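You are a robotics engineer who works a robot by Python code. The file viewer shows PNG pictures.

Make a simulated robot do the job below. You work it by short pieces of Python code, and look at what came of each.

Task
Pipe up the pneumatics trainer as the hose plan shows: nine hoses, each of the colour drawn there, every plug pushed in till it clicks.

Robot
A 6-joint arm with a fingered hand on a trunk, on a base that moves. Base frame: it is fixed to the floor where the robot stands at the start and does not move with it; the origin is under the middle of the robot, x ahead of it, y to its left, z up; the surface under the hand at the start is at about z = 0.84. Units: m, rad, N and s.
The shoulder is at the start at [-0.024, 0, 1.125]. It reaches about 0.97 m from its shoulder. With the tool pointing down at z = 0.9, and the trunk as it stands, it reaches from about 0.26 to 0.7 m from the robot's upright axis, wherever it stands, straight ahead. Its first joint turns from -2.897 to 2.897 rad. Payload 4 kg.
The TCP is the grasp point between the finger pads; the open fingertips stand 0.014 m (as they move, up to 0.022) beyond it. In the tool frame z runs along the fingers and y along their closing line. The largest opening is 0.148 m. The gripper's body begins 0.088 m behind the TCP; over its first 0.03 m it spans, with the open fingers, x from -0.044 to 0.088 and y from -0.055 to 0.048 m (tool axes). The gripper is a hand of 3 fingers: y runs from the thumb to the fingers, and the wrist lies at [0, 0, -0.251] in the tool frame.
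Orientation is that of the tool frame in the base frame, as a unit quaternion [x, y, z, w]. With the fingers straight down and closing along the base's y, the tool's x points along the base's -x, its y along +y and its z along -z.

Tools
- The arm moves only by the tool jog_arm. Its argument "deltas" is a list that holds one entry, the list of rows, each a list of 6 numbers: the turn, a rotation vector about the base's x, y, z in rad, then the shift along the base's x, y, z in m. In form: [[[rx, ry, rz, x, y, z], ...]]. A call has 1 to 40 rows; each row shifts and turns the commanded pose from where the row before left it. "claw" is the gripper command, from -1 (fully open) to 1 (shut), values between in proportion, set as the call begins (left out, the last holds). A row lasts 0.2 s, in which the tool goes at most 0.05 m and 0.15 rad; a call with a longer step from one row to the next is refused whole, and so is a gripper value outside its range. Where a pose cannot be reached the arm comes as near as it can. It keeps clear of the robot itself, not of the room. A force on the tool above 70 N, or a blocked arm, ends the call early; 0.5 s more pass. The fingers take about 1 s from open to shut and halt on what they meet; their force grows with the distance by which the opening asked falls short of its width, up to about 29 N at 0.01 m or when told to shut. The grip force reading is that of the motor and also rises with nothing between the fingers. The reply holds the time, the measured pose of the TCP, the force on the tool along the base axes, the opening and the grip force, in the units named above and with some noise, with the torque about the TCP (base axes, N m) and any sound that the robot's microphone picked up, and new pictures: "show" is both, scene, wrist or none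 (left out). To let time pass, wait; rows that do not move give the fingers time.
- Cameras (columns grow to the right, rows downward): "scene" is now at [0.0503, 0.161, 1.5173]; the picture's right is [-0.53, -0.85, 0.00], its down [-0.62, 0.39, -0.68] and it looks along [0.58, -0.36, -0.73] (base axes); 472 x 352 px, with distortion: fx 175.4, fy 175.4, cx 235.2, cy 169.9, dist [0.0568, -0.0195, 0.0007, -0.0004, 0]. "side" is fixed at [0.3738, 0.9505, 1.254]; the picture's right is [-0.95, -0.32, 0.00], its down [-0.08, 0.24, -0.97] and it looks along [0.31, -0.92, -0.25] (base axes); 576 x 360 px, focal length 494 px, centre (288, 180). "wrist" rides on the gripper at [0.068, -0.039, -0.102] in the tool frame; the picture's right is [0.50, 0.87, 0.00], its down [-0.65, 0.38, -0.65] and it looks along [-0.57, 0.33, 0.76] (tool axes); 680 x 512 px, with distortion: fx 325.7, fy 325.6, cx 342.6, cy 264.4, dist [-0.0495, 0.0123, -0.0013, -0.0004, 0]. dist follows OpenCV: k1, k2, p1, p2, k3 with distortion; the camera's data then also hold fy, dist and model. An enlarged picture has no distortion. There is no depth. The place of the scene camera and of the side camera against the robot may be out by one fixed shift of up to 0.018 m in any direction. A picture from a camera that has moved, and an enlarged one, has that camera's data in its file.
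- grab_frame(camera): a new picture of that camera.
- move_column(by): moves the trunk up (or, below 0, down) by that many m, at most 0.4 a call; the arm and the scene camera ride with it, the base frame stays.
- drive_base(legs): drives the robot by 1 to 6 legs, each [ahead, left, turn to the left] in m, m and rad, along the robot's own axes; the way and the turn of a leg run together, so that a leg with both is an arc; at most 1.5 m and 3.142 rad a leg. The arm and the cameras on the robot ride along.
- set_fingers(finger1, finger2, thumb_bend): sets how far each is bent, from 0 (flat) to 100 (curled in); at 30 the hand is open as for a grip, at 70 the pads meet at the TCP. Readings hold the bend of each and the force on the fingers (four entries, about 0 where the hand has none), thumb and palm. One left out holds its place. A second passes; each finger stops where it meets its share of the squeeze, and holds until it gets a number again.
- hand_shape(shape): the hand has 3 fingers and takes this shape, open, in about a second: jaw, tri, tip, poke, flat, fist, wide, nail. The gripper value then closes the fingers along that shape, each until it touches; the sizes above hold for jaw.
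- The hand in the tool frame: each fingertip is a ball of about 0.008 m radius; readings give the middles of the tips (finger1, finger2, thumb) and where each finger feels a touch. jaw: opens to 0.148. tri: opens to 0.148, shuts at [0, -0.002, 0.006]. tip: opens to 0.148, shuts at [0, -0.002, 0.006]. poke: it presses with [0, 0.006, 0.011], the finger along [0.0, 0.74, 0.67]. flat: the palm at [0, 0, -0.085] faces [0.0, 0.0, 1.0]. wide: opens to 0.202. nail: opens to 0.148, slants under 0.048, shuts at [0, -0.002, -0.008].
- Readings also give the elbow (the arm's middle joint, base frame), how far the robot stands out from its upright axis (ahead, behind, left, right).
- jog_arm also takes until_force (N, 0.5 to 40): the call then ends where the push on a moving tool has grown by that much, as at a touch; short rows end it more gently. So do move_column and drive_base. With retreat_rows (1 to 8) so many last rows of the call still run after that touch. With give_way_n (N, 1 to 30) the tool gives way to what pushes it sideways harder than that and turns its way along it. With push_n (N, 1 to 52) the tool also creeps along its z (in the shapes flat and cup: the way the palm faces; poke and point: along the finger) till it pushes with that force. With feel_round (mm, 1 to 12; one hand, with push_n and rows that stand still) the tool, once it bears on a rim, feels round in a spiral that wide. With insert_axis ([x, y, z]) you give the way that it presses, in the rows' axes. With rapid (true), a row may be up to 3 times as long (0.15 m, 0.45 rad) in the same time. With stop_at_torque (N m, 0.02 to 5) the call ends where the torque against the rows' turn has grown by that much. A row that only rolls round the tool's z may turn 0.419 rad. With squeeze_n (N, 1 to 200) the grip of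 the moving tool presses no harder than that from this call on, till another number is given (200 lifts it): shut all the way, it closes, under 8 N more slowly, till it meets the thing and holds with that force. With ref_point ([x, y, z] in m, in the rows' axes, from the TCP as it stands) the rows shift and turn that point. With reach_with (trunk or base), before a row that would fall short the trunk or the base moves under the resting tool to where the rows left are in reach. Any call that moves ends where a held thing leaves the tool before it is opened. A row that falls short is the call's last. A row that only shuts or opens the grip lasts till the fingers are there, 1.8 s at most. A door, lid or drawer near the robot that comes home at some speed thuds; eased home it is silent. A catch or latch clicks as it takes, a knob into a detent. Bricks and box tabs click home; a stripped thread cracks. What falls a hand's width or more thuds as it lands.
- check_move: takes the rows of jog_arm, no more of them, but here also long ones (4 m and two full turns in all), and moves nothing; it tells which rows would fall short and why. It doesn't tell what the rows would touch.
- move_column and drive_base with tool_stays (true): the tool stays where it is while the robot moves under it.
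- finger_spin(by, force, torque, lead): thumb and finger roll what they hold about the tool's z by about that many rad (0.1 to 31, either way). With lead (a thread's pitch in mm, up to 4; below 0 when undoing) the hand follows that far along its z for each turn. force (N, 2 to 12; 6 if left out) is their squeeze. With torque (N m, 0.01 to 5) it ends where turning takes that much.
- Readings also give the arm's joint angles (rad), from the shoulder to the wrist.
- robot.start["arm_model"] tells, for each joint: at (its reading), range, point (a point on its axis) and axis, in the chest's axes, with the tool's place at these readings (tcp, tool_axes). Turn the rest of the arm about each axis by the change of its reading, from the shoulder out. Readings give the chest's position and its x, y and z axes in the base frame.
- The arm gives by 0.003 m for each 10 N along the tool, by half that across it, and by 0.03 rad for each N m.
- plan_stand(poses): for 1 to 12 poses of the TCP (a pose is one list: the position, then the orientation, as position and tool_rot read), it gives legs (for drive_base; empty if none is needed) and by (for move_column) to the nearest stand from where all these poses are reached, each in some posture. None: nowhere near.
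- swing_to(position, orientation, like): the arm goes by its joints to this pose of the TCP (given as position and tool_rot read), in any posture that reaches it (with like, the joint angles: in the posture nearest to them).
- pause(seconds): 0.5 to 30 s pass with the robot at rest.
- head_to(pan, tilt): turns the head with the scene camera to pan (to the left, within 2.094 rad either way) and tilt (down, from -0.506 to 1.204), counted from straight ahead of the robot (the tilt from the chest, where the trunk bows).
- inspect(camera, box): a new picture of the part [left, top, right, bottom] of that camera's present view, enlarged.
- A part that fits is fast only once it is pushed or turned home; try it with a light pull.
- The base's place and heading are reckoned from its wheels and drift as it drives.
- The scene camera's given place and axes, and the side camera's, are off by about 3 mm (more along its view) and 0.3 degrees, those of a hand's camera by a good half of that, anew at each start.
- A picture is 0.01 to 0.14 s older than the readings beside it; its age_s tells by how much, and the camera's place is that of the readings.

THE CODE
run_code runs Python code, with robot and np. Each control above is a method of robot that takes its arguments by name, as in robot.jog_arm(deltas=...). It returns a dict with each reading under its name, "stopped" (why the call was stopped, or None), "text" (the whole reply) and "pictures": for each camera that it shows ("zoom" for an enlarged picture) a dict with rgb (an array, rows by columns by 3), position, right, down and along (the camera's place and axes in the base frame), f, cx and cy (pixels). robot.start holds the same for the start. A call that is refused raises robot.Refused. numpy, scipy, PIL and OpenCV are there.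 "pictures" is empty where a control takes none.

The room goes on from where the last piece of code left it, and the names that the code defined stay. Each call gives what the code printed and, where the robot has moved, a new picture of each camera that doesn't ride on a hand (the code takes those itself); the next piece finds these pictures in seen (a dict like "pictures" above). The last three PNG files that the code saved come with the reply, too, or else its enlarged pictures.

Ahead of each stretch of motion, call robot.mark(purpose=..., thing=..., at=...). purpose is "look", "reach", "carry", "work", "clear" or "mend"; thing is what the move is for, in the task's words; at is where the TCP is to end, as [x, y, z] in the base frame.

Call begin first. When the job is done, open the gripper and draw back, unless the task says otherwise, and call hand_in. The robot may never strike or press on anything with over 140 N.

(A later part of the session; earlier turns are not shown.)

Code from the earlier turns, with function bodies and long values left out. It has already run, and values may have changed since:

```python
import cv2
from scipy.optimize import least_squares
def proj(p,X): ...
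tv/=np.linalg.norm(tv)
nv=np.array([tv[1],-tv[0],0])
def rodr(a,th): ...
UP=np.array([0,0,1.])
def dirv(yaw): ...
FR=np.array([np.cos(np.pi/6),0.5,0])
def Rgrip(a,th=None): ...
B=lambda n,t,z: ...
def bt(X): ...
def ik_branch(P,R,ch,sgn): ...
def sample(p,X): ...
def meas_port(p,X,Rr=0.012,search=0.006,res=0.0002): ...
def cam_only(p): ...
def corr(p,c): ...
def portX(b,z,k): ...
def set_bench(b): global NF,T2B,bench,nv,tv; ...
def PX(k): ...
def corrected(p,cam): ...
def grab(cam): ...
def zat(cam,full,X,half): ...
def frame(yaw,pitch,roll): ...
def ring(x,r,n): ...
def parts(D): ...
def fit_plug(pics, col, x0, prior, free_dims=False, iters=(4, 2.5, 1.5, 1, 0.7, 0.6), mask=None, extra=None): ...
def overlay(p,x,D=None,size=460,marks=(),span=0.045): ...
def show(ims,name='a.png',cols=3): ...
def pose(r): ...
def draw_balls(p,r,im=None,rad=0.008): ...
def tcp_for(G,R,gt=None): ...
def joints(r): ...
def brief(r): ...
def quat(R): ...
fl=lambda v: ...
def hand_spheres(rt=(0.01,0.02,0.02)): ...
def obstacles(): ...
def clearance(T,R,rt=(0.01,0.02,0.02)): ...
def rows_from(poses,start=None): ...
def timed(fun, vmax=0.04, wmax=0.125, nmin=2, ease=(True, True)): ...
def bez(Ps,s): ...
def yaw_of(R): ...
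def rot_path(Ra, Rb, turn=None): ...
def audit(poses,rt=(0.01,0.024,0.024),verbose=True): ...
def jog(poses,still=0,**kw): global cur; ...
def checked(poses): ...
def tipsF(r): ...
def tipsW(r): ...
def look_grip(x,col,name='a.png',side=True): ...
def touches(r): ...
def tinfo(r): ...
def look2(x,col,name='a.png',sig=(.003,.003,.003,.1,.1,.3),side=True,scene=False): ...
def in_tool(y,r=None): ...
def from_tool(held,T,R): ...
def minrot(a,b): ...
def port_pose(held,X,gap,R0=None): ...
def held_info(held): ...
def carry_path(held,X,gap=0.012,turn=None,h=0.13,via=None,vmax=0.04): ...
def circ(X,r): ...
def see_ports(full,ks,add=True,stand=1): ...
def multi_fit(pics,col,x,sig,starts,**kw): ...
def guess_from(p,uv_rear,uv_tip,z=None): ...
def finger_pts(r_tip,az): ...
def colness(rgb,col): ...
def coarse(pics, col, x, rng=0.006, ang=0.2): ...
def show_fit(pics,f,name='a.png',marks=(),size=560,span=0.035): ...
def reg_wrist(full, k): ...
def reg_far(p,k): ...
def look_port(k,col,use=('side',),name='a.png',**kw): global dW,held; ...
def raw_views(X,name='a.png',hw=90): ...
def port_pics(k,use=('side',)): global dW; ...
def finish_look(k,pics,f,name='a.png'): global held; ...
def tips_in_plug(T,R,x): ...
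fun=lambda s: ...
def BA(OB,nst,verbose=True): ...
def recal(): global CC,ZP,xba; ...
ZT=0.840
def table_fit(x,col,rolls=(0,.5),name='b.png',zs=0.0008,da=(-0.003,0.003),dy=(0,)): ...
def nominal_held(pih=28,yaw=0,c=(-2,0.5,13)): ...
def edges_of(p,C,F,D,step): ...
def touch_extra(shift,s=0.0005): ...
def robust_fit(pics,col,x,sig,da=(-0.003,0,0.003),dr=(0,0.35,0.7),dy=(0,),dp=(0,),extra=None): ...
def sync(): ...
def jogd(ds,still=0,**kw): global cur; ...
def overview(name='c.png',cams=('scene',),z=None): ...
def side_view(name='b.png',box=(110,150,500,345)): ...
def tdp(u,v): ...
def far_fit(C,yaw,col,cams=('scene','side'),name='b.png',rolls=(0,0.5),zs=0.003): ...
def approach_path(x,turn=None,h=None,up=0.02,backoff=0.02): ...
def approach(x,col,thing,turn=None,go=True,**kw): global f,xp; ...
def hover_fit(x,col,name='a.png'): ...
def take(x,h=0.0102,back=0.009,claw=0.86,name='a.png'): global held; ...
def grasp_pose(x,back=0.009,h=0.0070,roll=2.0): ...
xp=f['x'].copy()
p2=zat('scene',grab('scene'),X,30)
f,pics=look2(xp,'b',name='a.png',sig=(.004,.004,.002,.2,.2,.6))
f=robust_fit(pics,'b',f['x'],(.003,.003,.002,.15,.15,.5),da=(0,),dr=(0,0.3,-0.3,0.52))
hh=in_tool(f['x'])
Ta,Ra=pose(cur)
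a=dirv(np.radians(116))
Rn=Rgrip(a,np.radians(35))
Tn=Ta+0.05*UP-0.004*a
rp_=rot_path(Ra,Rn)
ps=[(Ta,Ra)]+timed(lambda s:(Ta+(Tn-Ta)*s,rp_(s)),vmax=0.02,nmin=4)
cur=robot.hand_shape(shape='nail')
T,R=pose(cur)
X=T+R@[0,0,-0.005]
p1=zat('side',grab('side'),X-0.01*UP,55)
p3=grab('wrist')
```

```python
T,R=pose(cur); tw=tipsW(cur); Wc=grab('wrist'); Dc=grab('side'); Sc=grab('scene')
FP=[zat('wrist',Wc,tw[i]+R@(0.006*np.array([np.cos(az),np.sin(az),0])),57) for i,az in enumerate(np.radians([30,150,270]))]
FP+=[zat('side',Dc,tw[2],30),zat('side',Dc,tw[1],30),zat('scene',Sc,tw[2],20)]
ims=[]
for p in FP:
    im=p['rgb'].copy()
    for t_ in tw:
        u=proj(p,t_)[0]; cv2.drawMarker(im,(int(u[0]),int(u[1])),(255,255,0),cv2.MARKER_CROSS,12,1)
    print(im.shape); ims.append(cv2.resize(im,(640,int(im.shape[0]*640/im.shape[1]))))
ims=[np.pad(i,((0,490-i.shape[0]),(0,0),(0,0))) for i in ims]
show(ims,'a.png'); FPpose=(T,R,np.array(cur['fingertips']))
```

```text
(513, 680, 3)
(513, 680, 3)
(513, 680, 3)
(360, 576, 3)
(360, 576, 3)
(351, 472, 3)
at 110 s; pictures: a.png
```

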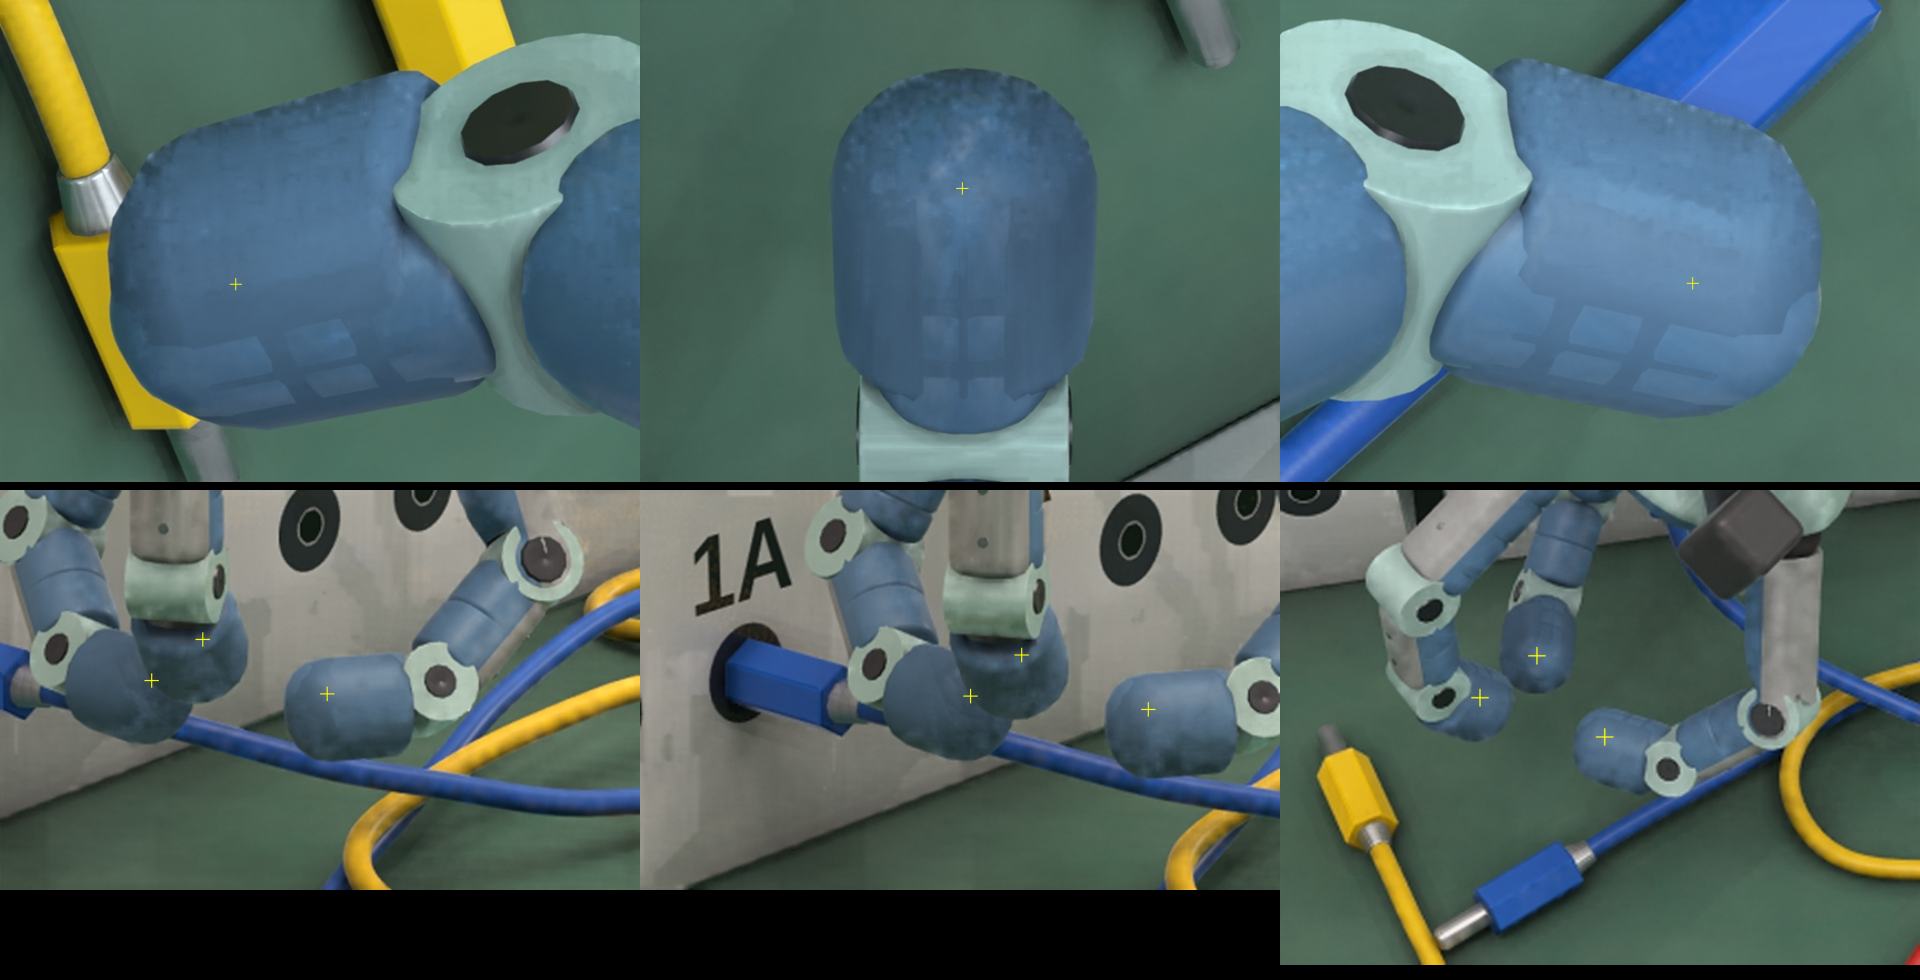

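```python
from scipy.spatial import ConvexHull
OL=[(0,0,(0,0),680,[(390,75),(300,98),(200,128),(155,152),(125,190),(112,230),(110,300),(120,345),(150,390),(190,415),(230,425),(270,428),(350,412),(440,392)]),
(1,1,(640,0),680,[(835,310),(833,240),(832,180),(840,140),(865,105),(905,80),(960,68),(1015,77),(1060,105),(1088,145),(1098,185),(1095,250),(1093,310)]),
(2,2,(1280,0),680,[(1540,62),(1620,82),(1700,107),(1750,125),(1785,150),(1810,195),(1822,245),(1820,300),(1808,340),(1780,378),(1740,405),(1690,417),(1640,415),(1550,398),(1490,384)]),
(3,2,(0,490),576,[(395,654),(350,656),(315,661),(296,678),(286,705),(288,730),(300,750),(325,761),(360,760),(390,757)]),
(3,1,(0,490),576,[(80,718),(110,735),(150,743),(175,733),(190,712)]),
(5,2,(1280,490),472,[(1655,720),(1630,712),(1600,708),(1582,718),(1574,742),(1580,768),(1605,786),(1635,792)])]
def tipshape(v,nu=48,nw=14):
    a,b,p,c,q,o1,o3,ta,tb,sk=v[:10]; u=np.linspace(0,2*np.pi,nu,endpoint=False); sp=lambda x,e:np.sign(x)*np.abs(x)**(2/e)
    cw,c3=sp(np.cos(u),p),sp(np.sin(u),p); P=[np.c_[np.full(nu,o1-18),(a+18*ta)*cw,(b+18*tb)*c3+o3]]
    for w in np.linspace(0,np.pi/2,nw):
        k=sp(np.cos(w),q); e=c*sp(np.sin(w),q); P.append(np.c_[np.full(nu,o1+e),a*k*cw,b*k*c3+o3+sk*(1-k)])
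    return np.concatenate(P)   # e1,w,e3 in mm from the tip middle
def tipframe(i,al):
    az=np.radians([30,150,270][i]); inn=-np.array([np.cos(az),np.sin(az),0]); z=np.array([0,0,1.]); return np.c_[z*np.cos(al)+inn*np.sin(al),np.cross(z,inn),inn*np.cos(al)-z*np.sin(al)]
T_,R_,tp_=FPpose
def res_(v):
    S=tipshape(v); o=[]
    for ip,i,off,W_,pts in OL:
        p=FP[ip]; X=T_+(tp_[i]+v[15+3*i:18+3*i]*1e-3+S@tipframe(i,v[10]).T*1e-3)@R_.T; uv=proj(p,X); ppm=p['f']/((X.mean(0)-p['position'])@p['along'])*1e-3
        sh={3:v[11:13],5:v[13:15]}.get(ip,np.zeros(2))*ppm; E=ConvexHull(uv+sh).equations; q=(np.array(pts)-off)*W_/640
        o.append((q@E[:,:2].T+E[:,2]).max(1)/ppm/0.15)
    return np.r_[np.concatenate(o),v[11:15]/1.5,v[15:]/0.4,v[7:9]/0.05,v[9]/1.5,(v[5]+1)/3]
v0=np.r_[10,9,2.5,8,2.2,-1,-2,0,0,0,np.radians(72),np.zeros(13)]
o=least_squares(res_,v0,diff_step=None,x_scale=np.r_[1,1,.3,1,.3,1,1,.05,.05,1,.05,np.ones(13)]); VT=o.x
print(dict(zip('a b p c q o1 o3 ta tb sk'.split(),VT[:10].round(2))),'alpha',np.degrees(VT[10]).round(1),VT[11:].round(1),'rms mm',0.15*np.sqrt(np.mean(o.fun[:65]**2)))
S=tipshape(VT,96,40)
def profile(al,th,i=2,roll=0):
    R=rodr(nv,np.radians(roll))@Rgrip(nv,np.radians(th)); P=S@tipframe(i,np.radians(al)).T@R.T; lat=-(P@tv) if i==2 else P@tv; h=P[:,2]; hm=-h.min(); H=np.c_[lat,h+hm]; hull=ConvexHull(H); V=H[hull.vertices]; j=lat.argmax()
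    W=V[(V[:,1]<=H[j,1]+1e-9)&(V[:,0]>=H[h.argmin(),0])]; W=W[np.argsort(W[:,1])]; L=lambda z:np.interp(z,W[:,1],W[:,0])
    ang=lambda z:np.degrees(np.arctan((L(z+.3)-L(z-.3))/.6))
    return f'al {al} th {th}: middle h {hm:.1f} equator {H[j,1]:.1f} lat {lat[j]:.1f} fwd {(P@nv)[j]:.1f} angle at 7,6.5,6: {ang(7):.0f} {ang(6.5):.0f} {ang(6):.0f}'
for al in (np.degrees(VT[10]).round(),45,35):
    for th in (0,15,25,33,40,48,58): print(profile(al,th))
```

```text
{'a': np.float64(10.38), 'b': np.float64(10.61), 'p': np.float64(1.95), 'c': np.float64(11.08), 'q': np.float64(2.45), 'o1': np.float64(-2.84), 'o3': np.float64(-1.69), 'ta': np.float64(-0.02), 'tb': np.float64(-0.06), 'sk': np.float64(0.9)} alpha 72.0 [ 0.1  1.3  0.4  0.2 -0.3  0.5 -0.   0.1  0.1 -0.4 -0.2 -0.1  0.5] rms mm 0.16611629860756982
al 72.0 th 0: middle h 11.7 equator 11.5 lat 8.8 fwd -1.4 angle at 7,6.5,6: 22 25 27
al 72.0 th 15: middle h 11.9 equator 11.3 lat 8.8 fwd -1.3 angle at 7,6.5,6: 21 24 26
al 72.0 th 25: middle h 11.9 equator 11.1 lat 8.8 fwd -1.2 angle at 7,6.5,6: 20 23 26
al 72.0 th 33: middle h 12.0 equator 11.0 lat 8.8 fwd -1.1 angle at 7,6.5,6: 20 23 25
al 72.0 th 40: middle h 12.4 equator 11.3 lat 8.8 fwd -1.0 angle at 7,6.5,6: 22 25 28
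al 72.0 th 48: middle h 13.9 equator 12.7 lat 8.8 fwd -0.8 angle at 7,6.5,6: 32 35 39
al 72.0 th 58: middle h 15.5 equator 14.2 lat 8.8 fwd -0.6 angle at 7,6.5,6: 45 49 53
al 45 th 0: middle h 10.6 equator 10.6 lat 8.7 fwd -0.7 angle at 7,6.5,6: 24 28 31
al 45 th 15: middle h 10.9 equator 10.8 lat 8.7 fwd -0.6 angle at 7,6.5,6: 23 25 29
al 45 th 25: middle h 11.1 equator 10.8 lat 8.7 fwd -0.6 angle at 7,6.5,6: 21 24 28
al 45 th 33: middle h 11.2 equator 10.8 lat 8.7 fwd -0.6 angle at 7,6.5,6: 20 24 27
al 45 th 40: middle h 11.3 equator 10.8 lat 8.7 fwd -0.5 angle at 7,6.5,6: 20 23 26
al 45 th 48: middle h 11.3 equator 10.8 lat 8.7 fwd -0.5 angle at 7,6.5,6: 20 22 25
al 45 th 58: middle h 11.4 equator 10.8 lat 8.7 fwd -0.4 angle at 7,6.5,6: 20 22 25
al 35 th 0: middle h 10.0 equator 10.1 lat 8.7 fwd -0.6 angle at 7,6.5,6: 21 25 29
al 35 th 15: middle h 10.5 equator 10.3 lat 8.7 fwd -0.6 angle at 7,6.5,6: 21 25 28
al 35 th 25: middle h 10.7 equator 10.5 lat 8.7 fwd -0.5 angle at 7,6.5,6: 21 24 27
al 35 th 33: middle h 10.9 equator 10.5 lat 8.7 fwd -0.5 angle at 7,6.5,6: 20 23 26
al 35 th 40: middle h 11.0 equator 10.6 lat 8.7 fwd -0.4 angle at 7,6.5,6: 20 23 26
al 35 th 48: middle h 11.1 equator 10.6 lat 8.7 fwd -0.4 angle at 7,6.5,6: 20 23 25
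al 35 th 58: middle h 11.2 equator 10.7 lat 8.7 fwd -0.3 angle at 7,6.5,6: 19 22 25
at 110 s; pictures: none, as the robot has not moved
```

```python
robot.mark(purpose='reach',thing='blue hose plug',at=fl(B(0.676,0.308,0.862)))
cur=robot.set_fingers(finger1=63,finger2=63,thumb_bend=63); brief(cur); sync(); print(tipsF(cur).round(1).tolist())
x=np.r_[B(0.677,0.317,ZT+0.007),np.radians(116),0,0]
a=dirv(x[3]); pics=[zat('wrist',grab('wrist'),np.array([x[:3]-0.03*a,x[:3]+0.04*a]),60),zat('side',grab('side'),x[:3],45),zat('scene',grab('scene'),x[:3],36)]
x=coarse(pics,'b',x); f=robust_fit(pics,'b',x,(.004,.004,.001,.15,.05,.4),da=(-.003,0,.003),dr=(0,0.5)); show_fit(pics,f); xp=f['x'].copy()
```

```text
t 111.7 stopped None TCP [0.6782 0.3077 0.9119] F [ 1.3 -0.1 -0.2] q [ 0.22  0.77  1.44 -2.45 -1.12  1.91]
  bend [64.0, 64.0, 62.0] ff [0.0, 0.1, 0.0, 0.0, 0.1, 0.0] gf 0.0 tips [[0.0165, 0.0101, 0.005], [-0.0171, 0.0094, 0.0051], [-0.0004, -0.0143, -0.0011]]
  >> mean force: [-0.19, -0.15, 0.08]
[[19.3, -0.5, 5.0], [-10.1, -16.7, 5.1], [-7.5, 12.2, -1.1]]
plug [0.6698 0.3172 0.8472] [116.8  -1.    4. ] [126, 98, 81] 0.39
at 112 s; pictures: scene, side, a.png
```

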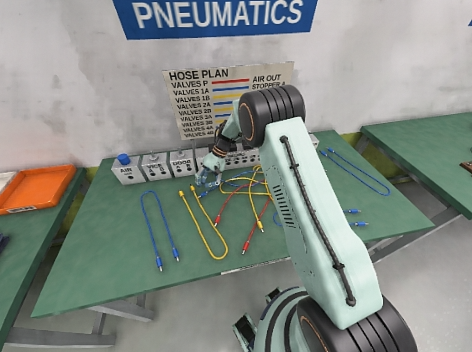

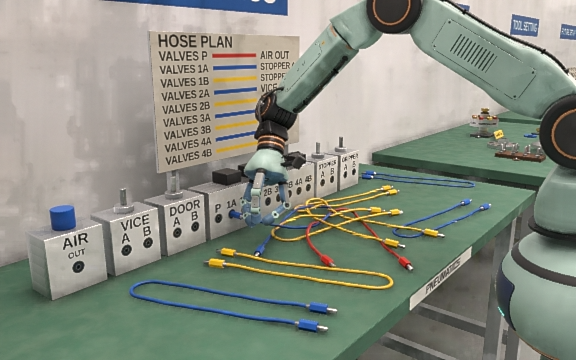

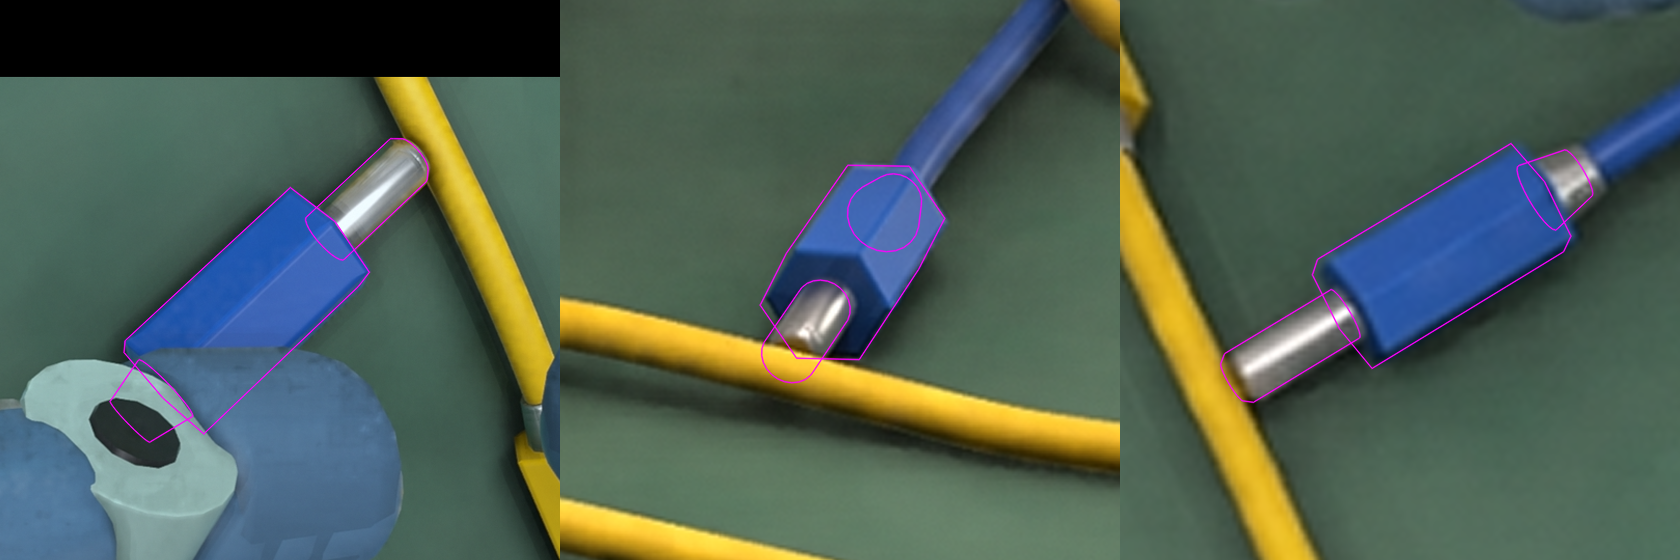

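```python
jog([],still=3,claw=0.45); print(cur['shape'],cur['finger_gap'],tipsF(cur).round(1).tolist())
cur=robot.set_fingers(finger1=63,finger2=63,thumb_bend=63); brief(cur); sync(); print(tipsF(cur).round(1).tolist())
```

```text
t 112.8 stopped None TCP [0.6782 0.3077 0.9118] F [ 0.   0.5 -0.4] q [ 0.22  0.77  1.44 -2.45 -1.12  1.91]
  bend [63.0, 63.0, 52.0] ff [0.1, 0.0, 0.0, 0.0, 0.0, 0.1] gf 0.0 tips [[0.0238, 0.0146, -0.009], [-0.0243, 0.014, -0.008], [0.0002, -0.0281, -0.0078]]
  >> mean force: [-0.13, -0.23, -0.1]
  >> joints allow a turn about the tool's z of: [1.047, -4.887]
nail 0.0396 [[27.9, -0.7, -9.0], [-14.0, -24.3, -8.0], [-13.9, 24.4, -7.8]]
t 114.1 stopped None TCP [0.6782 0.3077 0.9119] F [-0.6 -0.7  0.2] q [ 0.22  0.77  1.44 -2.45 -1.12  1.91]
  bend [65.0, 65.0, 64.0] ff [0.0, 0.0, 0.0, 0.1, 0.1, 0.0] gf 0.1 tips [[0.0154, 0.0094, 0.0041], [-0.0156, 0.0085, 0.0041], [-0.0005, -0.0133, -0.0008]]
  >> mean force: [0.09, 0.21, 0.13]
[[18.0, -0.4, 4.1], [-9.3, -15.2, 4.1], [-7.1, 11.3, -0.8]]
at 114 s; pictures: scene, side
```

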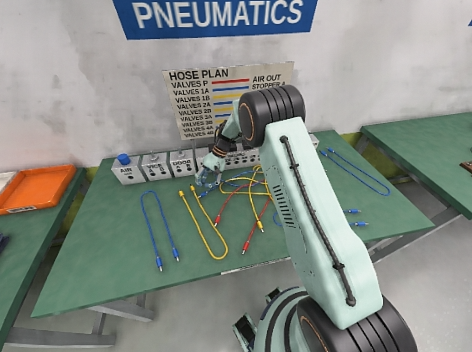

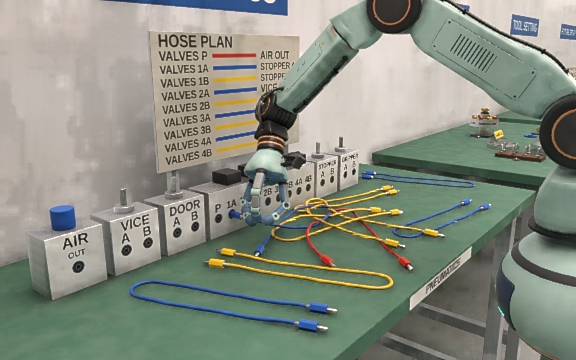

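```python
cur=robot.pause(seconds=0.7); sync(); print(cur['bend'],tipsF(cur).round(1).tolist())
print(robot.start['text'][:3000])
```

```text
[63.0, 63.0, 62.0] [[21.2, -0.9, 4.9], [-10.2, -17.5, 5.8], [-10.4, 18.8, 5.1]]
clock: 0.0
position: [0.3151, -0.2818, 1.1851]
tool_rot: [0.001, 1.0, 0.0, 0.0]
wrist_force: [-0.1, -0.6, -0.4]
moment: [0.02, 0.0, 0.0]
finger_gap: 0.1479
gripper_force: 0.0
shape: jaw
bend: [30.0, 30.0, 30.0]
finger forces: [0.0, 0.0, 0.0, 0.1, 0.0, 0.0]
fingertips: [[0.0705, 0.0411, 0.006], [-0.0703, 0.0407, 0.0054], [-0.0001, -0.082, 0.0066]]
joint angles: [0.761, 0.061, 0.0, 1.676, 0.094, 1.309, -2.353]
elbow: [0.0708, -0.0401, 1.4862]
trunk travel left (down, up): [-0.275, 0.042]
robot x, y, heading: [0.0011, -0.0026, -0.001]
stands out: [0.398, 0.278, 0.36, 0.372]
chest position: [-0.0545, -0.0001, 1.129]
chest axes: [[0.9912, 0.0, -0.1322], [0.0, 1.0, 0.0], [0.1322, 0.0, 0.9912]]
head pan, tilt: [-0.56, 0.817]
at 115 s; pictures: scene, side
```

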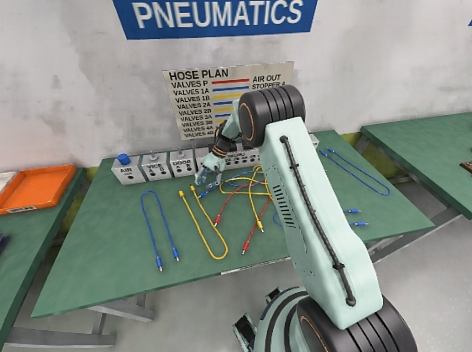

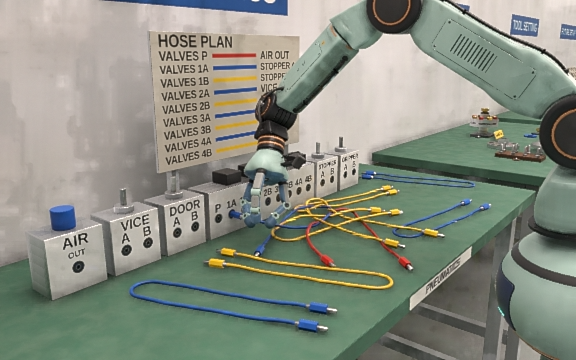

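```python
def gpose(x,th=42,back=0.011,h=0.0104,r=0.0205,z=0.0058,lat=0.0):
    a=dirv(x[3]); G=x[:3]-back*a+lat*np.cross(UP,a); G[2]=ZT+h; R=Rgrip(a,np.radians(th)); return G-R@(-0.5*r*FR+[0,0,z]),R
def down_to(x,**kw):
    Tg,Rg=gpose(x,**kw); Ta,Ra=pose(cur); rp=rot_path(Ra,Rg); ps=timed(lambda s:(bez([Ta,Tg+0.02*UP,Tg+0.01*UP,Tg],s),rp(min(1,s/0.7))),vmax=0.014,nmin=3); audit(ps)
    jog(ps); tinfo(cur); sync(); print(tips_in_plug(*pose(cur),x).round(1).tolist(),'h',((tipsW(cur)[:,2]-ZT)*1e3).round(1))
down_to(xp,h=0.0100,back=0.0105)
T,R=pose(cur); raw_views(T+R@[0,0,0.01]);
```

```text
audit {'n': 6.0, 'err': 0.0, 'lim': 0.42, 'j5': 1.122, 'dq': 0.042, 'box': 0.028, 'table': -0.002} q_end [ 0.24  0.91  1.39 -2.35 -1.16  1.77]
t 116.4 stopped None TCP [0.6732 0.3095 0.861 ] F [-0.7 -0.1  1.7] q [ 0.24  0.92  1.38 -2.36 -1.17  1.78]
  bend [63.0, 63.0, 62.0] ff [0.1, 0.0, 0.0, 0.0, 2.4, 0.1] gf 1.2 tips [[0.0179, 0.0114, 0.0049], [-0.0176, 0.01, 0.0058], [-0.0004, -0.0198, 0.0054]]
  >> touch: [-, -, [-0.0049, -0.0225, 0.0134]]
  >> joints allow a turn about the tool's z of: [1.222, -4.712]
  miss mm [ 0.4 -1.7 -0.2] mrad [0.5 1.6 4.8]
  touch th [-15.5  17.   13.4] h 0.7
[[11.6, -0.8, 24.7], [-11.1, -17.4, 3.0], [-11.6, 17.0, 3.3]] h [31.9 10.1 10.5]
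at 116 s; pictures: scene, side, a.png
```

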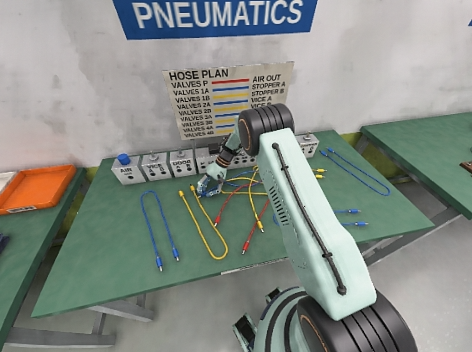

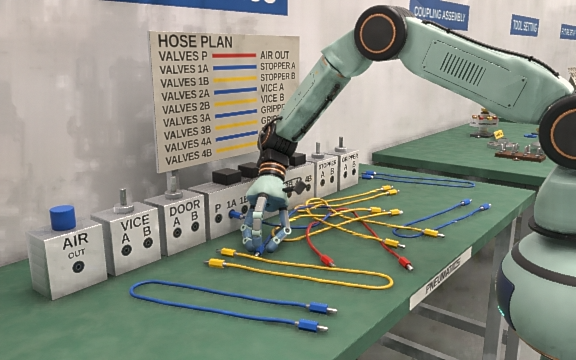

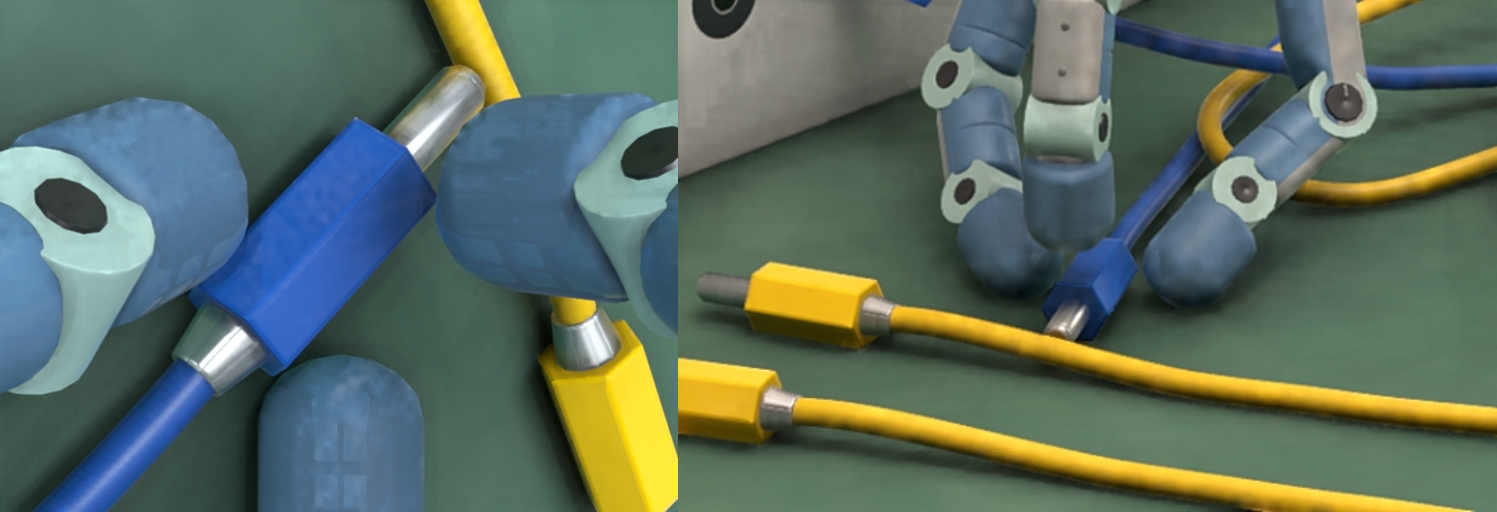

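```python
cur=robot.set_fingers(finger2=67,thumb_bend=67); brief(cur); tinfo(cur); sync()
print(tips_in_plug(*pose(cur),xp).round(1).tolist(),'h',((tipsW(cur)[:,2]-ZT)*1e3).round(1))
T,R=pose(cur); raw_views(T+R@[0,0,0.01]);
```

```text
t 117.5 stopped None TCP [0.6735 0.3101 0.8615] F [0.1 2.6 3.5] q [ 0.24  0.91  1.38 -2.35 -1.17  1.78]
  bend [63.0, 71.0, 62.0] ff [0.0, 5.1, 0.1, 0.1, 3.8, 0.0] gf 4.4 tips [[0.0179, 0.0114, 0.0049], [-0.0067, 0.0016, 0.0032], [-0.0004, -0.0198, 0.0054]]
  >> mean force: [-0.14, -0.13, 2.69]
  >> touch: [-, [-0.0076, -0.0034, 0.0077], [-0.0028, -0.016, 0.0062]]
  touch f2 [-8.3 -0.9  7.7] h 10.2
  touch th [-10.4  12.5   6.2] h 9.9
[[11.8, -1.4, 25.1], [-8.8, -5.3, 8.8], [-11.3, 16.3, 3.7]] h [32.3 16.  10.9]
at 118 s; pictures: scene, side, a.png
```

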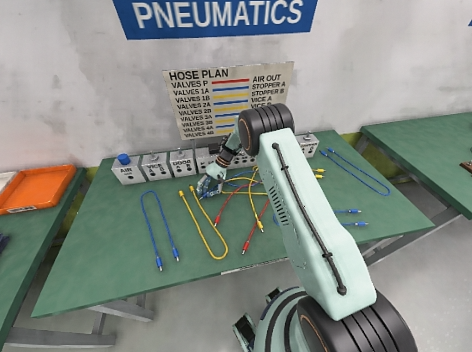

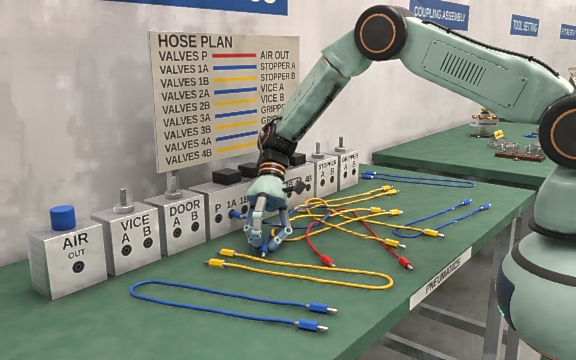

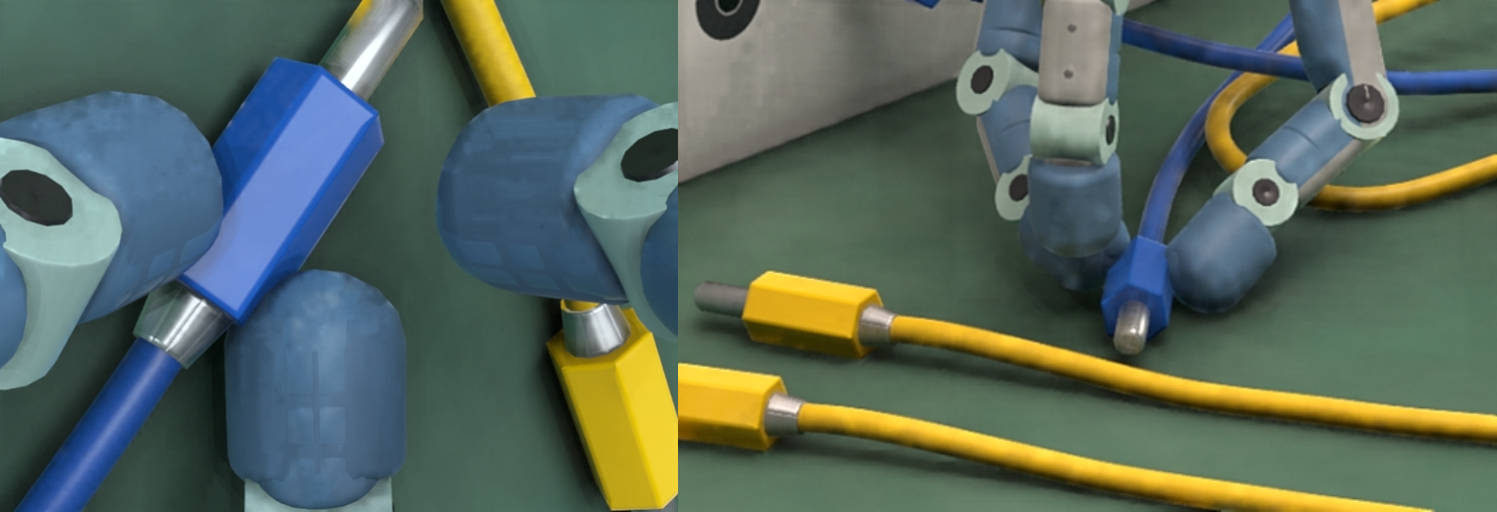

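```python
robot.mark(purpose='carry',thing='blue hose plug',at=fl(PX('SA')-0.05*nv))
jogd([(0,0,4),(0,0,6)],still=4)
T,R=pose(cur); raw_views(T+R@[0,0,0.01]);
```

```text
t 119.0 stopped None TCP [0.6739 0.3113 0.869 ] F [ 0.2  0.4 -0.7] q [ 0.24  0.9   1.38 -2.36 -1.18  1.78]
  bend [63.0, 72.0, 60.0] ff [0.0, 3.9, 0.0, 0.0, 3.6, 0.1] gf 3.6 tips [[0.0179, 0.0114, 0.0049], [-0.0061, -0.0019, 0.0012], [0.0009, -0.0252, 0.0036]]
  >> mean force: [-0.01, 0.07, -0.23]
  >> touch: [-, [-0.007, -0.0071, 0.0089], [-0.0028, -0.0202, 0.006]]
  >> joints allow a turn about the tool's z of: [1.222, -4.712]
  touch f2 [-9.6  2.6  8.9] h 16.0
  touch th [-12.5  16.1   6. ] h 16.1
  moved [1.2 0.1 8. ]
at 119 s; pictures: scene, side, a.png
```

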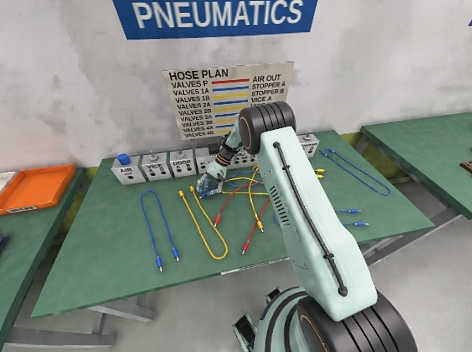

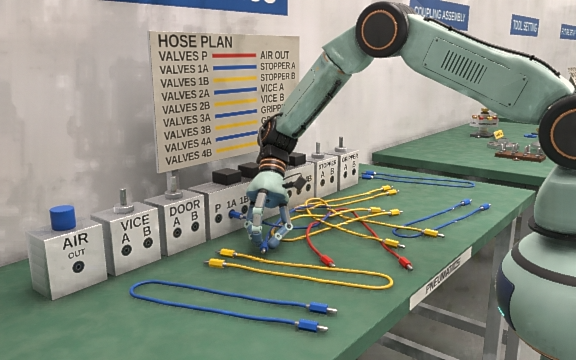

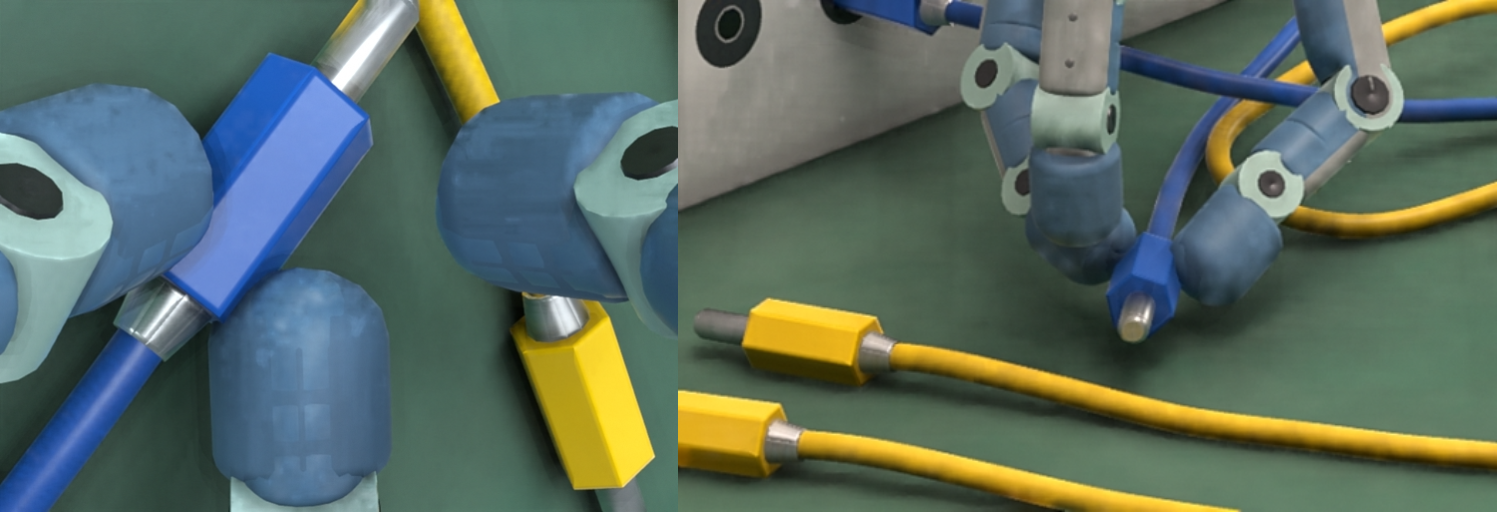

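```python
jog([],still=6,claw=0.86); tinfo(cur); sync(); print(tipsF(cur).round(1).tolist())
T,R=pose(cur); raw_views(T+R@[0,0,0.0]);
```

```text
t 120.7 stopped None TCP [0.6753 0.3111 0.8745] F [ 4.3  1.3 12.7] q [ 0.24  0.89  1.37 -2.37 -1.19  1.8 ]
  bend [73.0, 73.0, 32.0] ff [0.1, 0.1, 0.0, 0.0, 12.5, 0.0] gf 27.6 tips [[0.0101, 0.0064, -0.0078], [-0.0095, 0.0062, -0.009], [-0.0002, -0.057, 0.0068]]
  >> mean force: [1.21, 0.56, 3.89]
  >> touch: [-, -, [-0.0051, -0.0583, 0.0159]]
  >> joints allow a turn about the tool's z of: [1.222, -4.712]
  touch th [-33.6  47.9  15.9] h 0.8
[[11.9, -0.5, -7.8], [-5.1, -10.1, -9.0], [-28.7, 49.3, 6.8]]
at 122 s; pictures: scene, side, a.png
```

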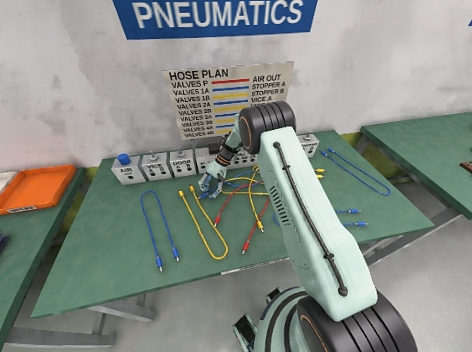

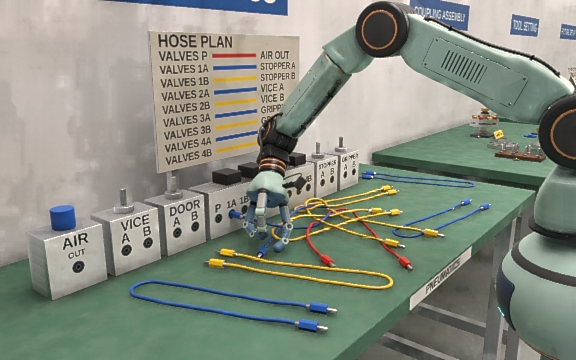

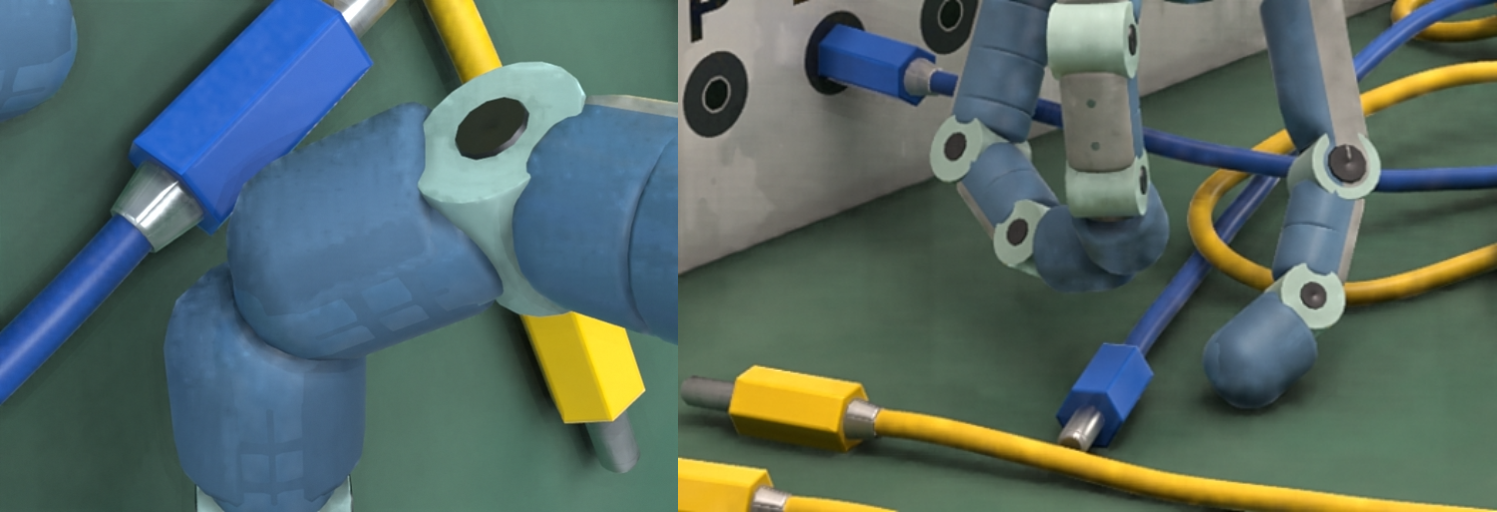

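```python
robot.mark(purpose='mend',thing='blue hose plug',at=fl(pose(cur)[0]+0.035*UP))
jogd([(0,0,10),(0,0,15),(0,0,10)])
cur=robot.hand_shape(shape='jaw'); brief(cur)
cur=robot.set_fingers(finger1=63,finger2=70,thumb_bend=61); brief(cur)
cur=robot.pause(seconds=0.5); print(cur['finger_gap'],tipsF(cur).round(1).tolist())
W0=robot.grab_frame(camera='wrist')
cur=robot.jog_arm(deltas=[[[0,0,0,0,0,-0.001]]],claw=0.86); print(cur['clock'],cur['finger_gap'],tipsF(cur).round(1).tolist())
seq=[W0]+[robot.grab_frame(camera='wrist') for i in range(7)]
print([s.get('clock') for s in seq],list(seq[1].keys()))
show([s['pictures']['wrist']['rgb'][100:400,170:520] for s in seq],'a.png',cols=4); sync();
```

```text
t 122.9 stopped None TCP [0.6732 0.3097 0.9047] F [ 0.  -0.4 -0.8] q [ 0.24  0.83  1.4  -2.37 -1.21  1.82]
  bend [78.0, 78.0, 34.0] ff [0.0, 0.0, 0.2, 0.1, 0.1, 0.1] gf 29.5 tips [[0.0064, -0.0042, -0.0144], [-0.0045, -0.0035, -0.0146], [0.0001, -0.038, 0.0075]]
  >> joints allow a turn about the tool's z of: [1.047, -4.712]
  moved [-2.2  2.8 31.4]
t 124.1 stopped None TCP [0.6732 0.3098 0.9047] F [-0.3 -1.2 -0.3] q [ 0.24  0.83  1.4  -2.37 -1.22  1.82]
  bend [32.0, 32.0, 30.0] ff [0.0, 0.0, 0.0, 0.0, 0.0, 0.1] gf 0.0 tips [[0.0676, 0.0383, 0.0073], [-0.0666, 0.0378, 0.0078], [0.0002, -0.0822, 0.007]]
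t 125.4 stopped None TCP [0.6731 0.3098 0.9046] F [-1.3 -0.  -0.1] q [ 0.24  0.83  1.4  -2.37 -1.22  1.82]
  bend [62.0, 64.0, 61.0] ff [0.0, 0.1, 0.0, 0.0, 0.0, 0.1] gf 0.0 tips [[0.0188, 0.0108, 0.0071], [-0.0158, 0.0093, 0.0087], [-0.0007, -0.0257, 0.0065]]
  >> mean force: [0.03, -0.05, -0.01]
0.0251 [[21.1, -0.6, 5.6], [-3.8, -6.2, 5.8], [-12.6, 21.7, 6.0]]
126.6 0.0146 [[14.4, -0.1, 6.2], [-5.8, -10.6, 6.6], [-8.0, 13.1, 6.1]]
[None, None, None, None, None, None, None, None] ['stopped', 'text', 'taken', 'pictures']
at 127 s; pictures: scene, side, a.png
```

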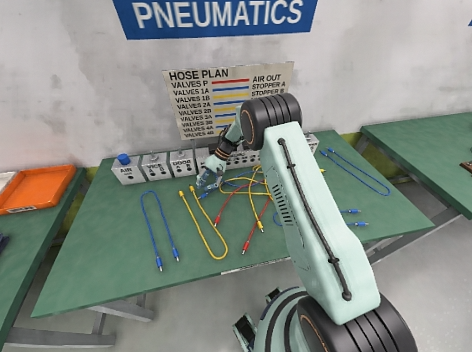

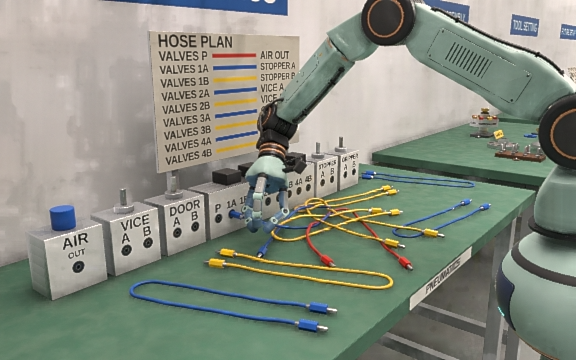

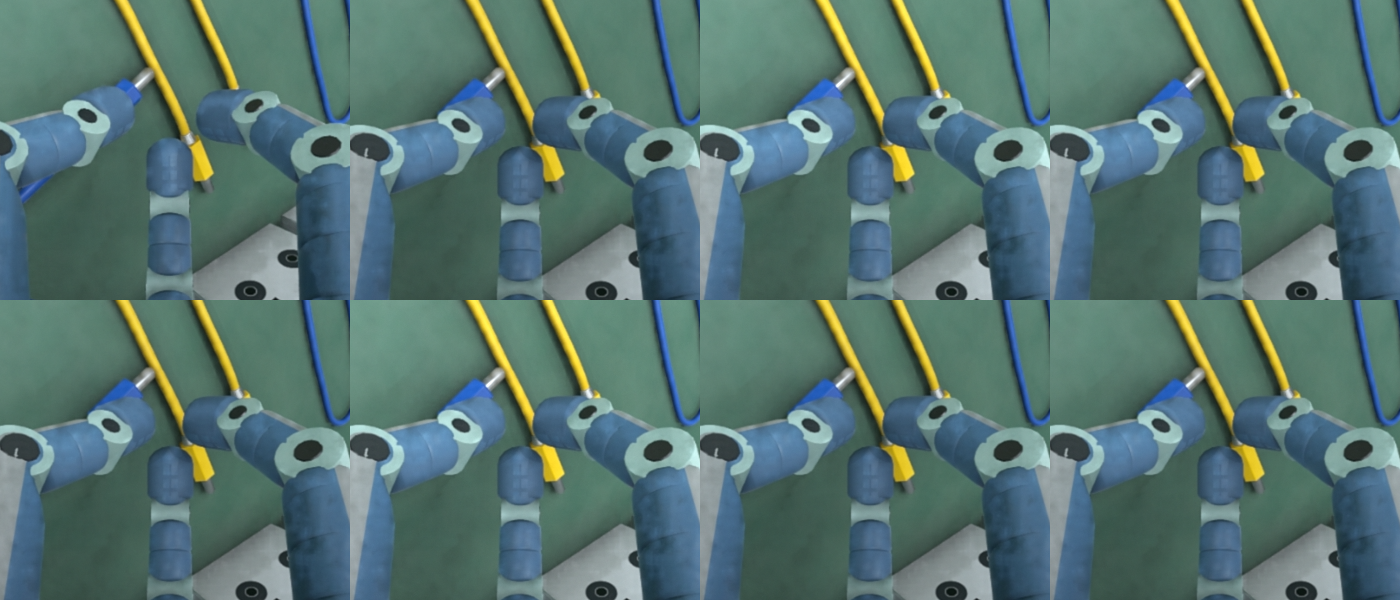

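```python
def fit3(x,col,cams=('wrist','side','scene'),name='a.png',zs=0.001,**kw):
    sync(); a=dirv(x[3]); pics=[]
    for c in cams: pics.append(zat(c,grab(c),np.array([x[:3]-0.03*a,x[:3]+0.04*a]) if c=='wrist' else x[:3],{'scene':36,'side':45,'wrist':60}[c]))
    x=coarse(pics,col,x); f=robust_fit(pics,col,x,(.004,.004,zs,.15,.05,.4),**dict(dict(da=(-.003,0,.003),dr=(0,0.5)),**kw)); show_fit(pics,f,name,size=480); return f['x'].copy()
x0=xp.copy(); xp=fit3(xp,'b',name='b.png'); print((bt(xp[:3]-x0[:3])*1e3).round(1))
def down_to(x,claw=None,**kw):
    Tg,Rg=gpose(x,**kw); Ta,Ra=pose(cur); rp=rot_path(Ra,Rg); ps=timed(lambda s:(bez([Ta,Tg+0.02*UP,Tg+0.01*UP,Tg],s),rp(min(1,s/0.7))),vmax=0.014,nmin=3); audit(ps)
    jog(ps,**({} if claw is None else dict(claw=claw))); tinfo(cur); sync(); print(tips_in_plug(*pose(cur),x).round(1).tolist(),'h',((tipsW(cur)[:,2]-ZT)*1e3).round(1))
```

```text
plug [0.6632 0.316  0.8483] [119.2   7.    6.9] [96, 64, 55] 0.35
[-6.6 -1.2  1.1]
at 127 s; pictures: b.png
```

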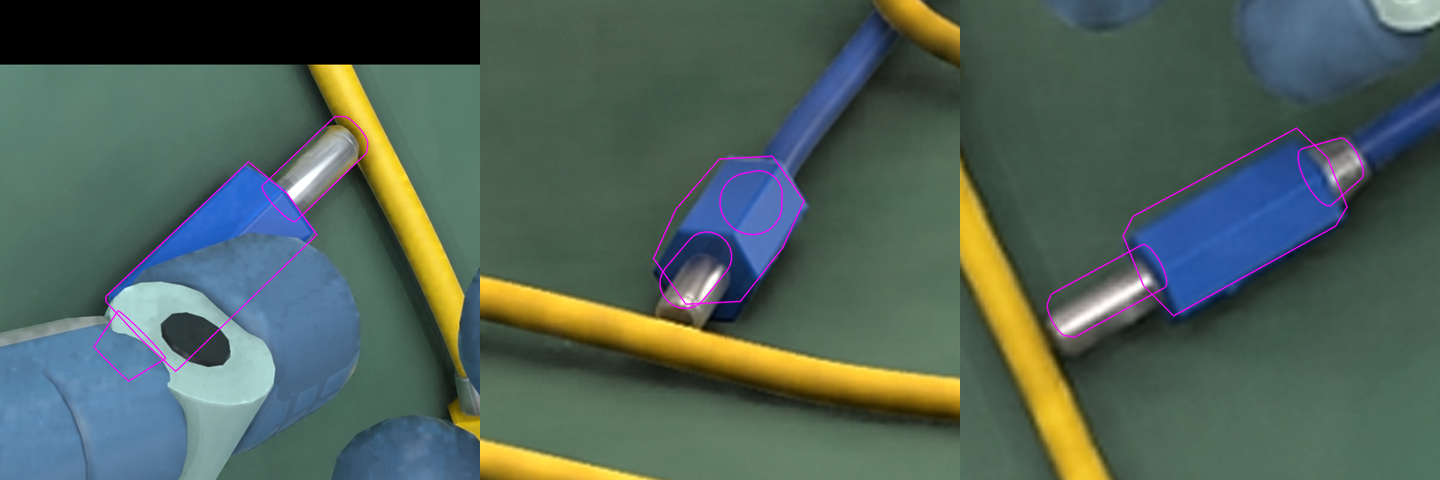

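```python
def fit3(x,col,cams=('wrist','side','scene'),name='a.png',zs=0.001,ps=0.04,co=True,**kw):
    sync(); a=dirv(x[3]); pics=[]
    for c in cams: pics.append(zat(c,grab(c),np.array([x[:3]-0.03*a,x[:3]+0.04*a]) if c=='wrist' else x[:3],{'scene':36,'side':45,'wrist':60}[c]))
    if co:
        y=coarse(pics,col,x); y[2]=x[2]; y[4]=x[4]; x=y
    f=robust_fit(pics,col,x,(.004,.004,zs,.15,ps,.4),**dict(dict(da=(-.003,0,.003),dr=(0,0.5)),**kw)); show_fit(pics,f,name,size=480); return f['x'].copy()
x=xp.copy(); x[2]=ZT+0.007; x[4]=0; x[5]=0; x[:3]-=0.001*nv; xp=fit3(x,'b',name='b.png',co=False)
if abs(xp[4])<0.06:
    robot.mark(purpose='reach',thing='blue hose plug',at=fl(gpose(xp)[0])); down_to(xp,claw=0.66,h=0.0100,back=0.0100)
    T,R=pose(cur); raw_views(T+R@[0,0,0.01]);
```

```text
plug [0.6636 0.3168 0.8463] [115.1  -3.7   4.8] [95, 80, 83] 0.39
at 127 s; pictures: b.png
```

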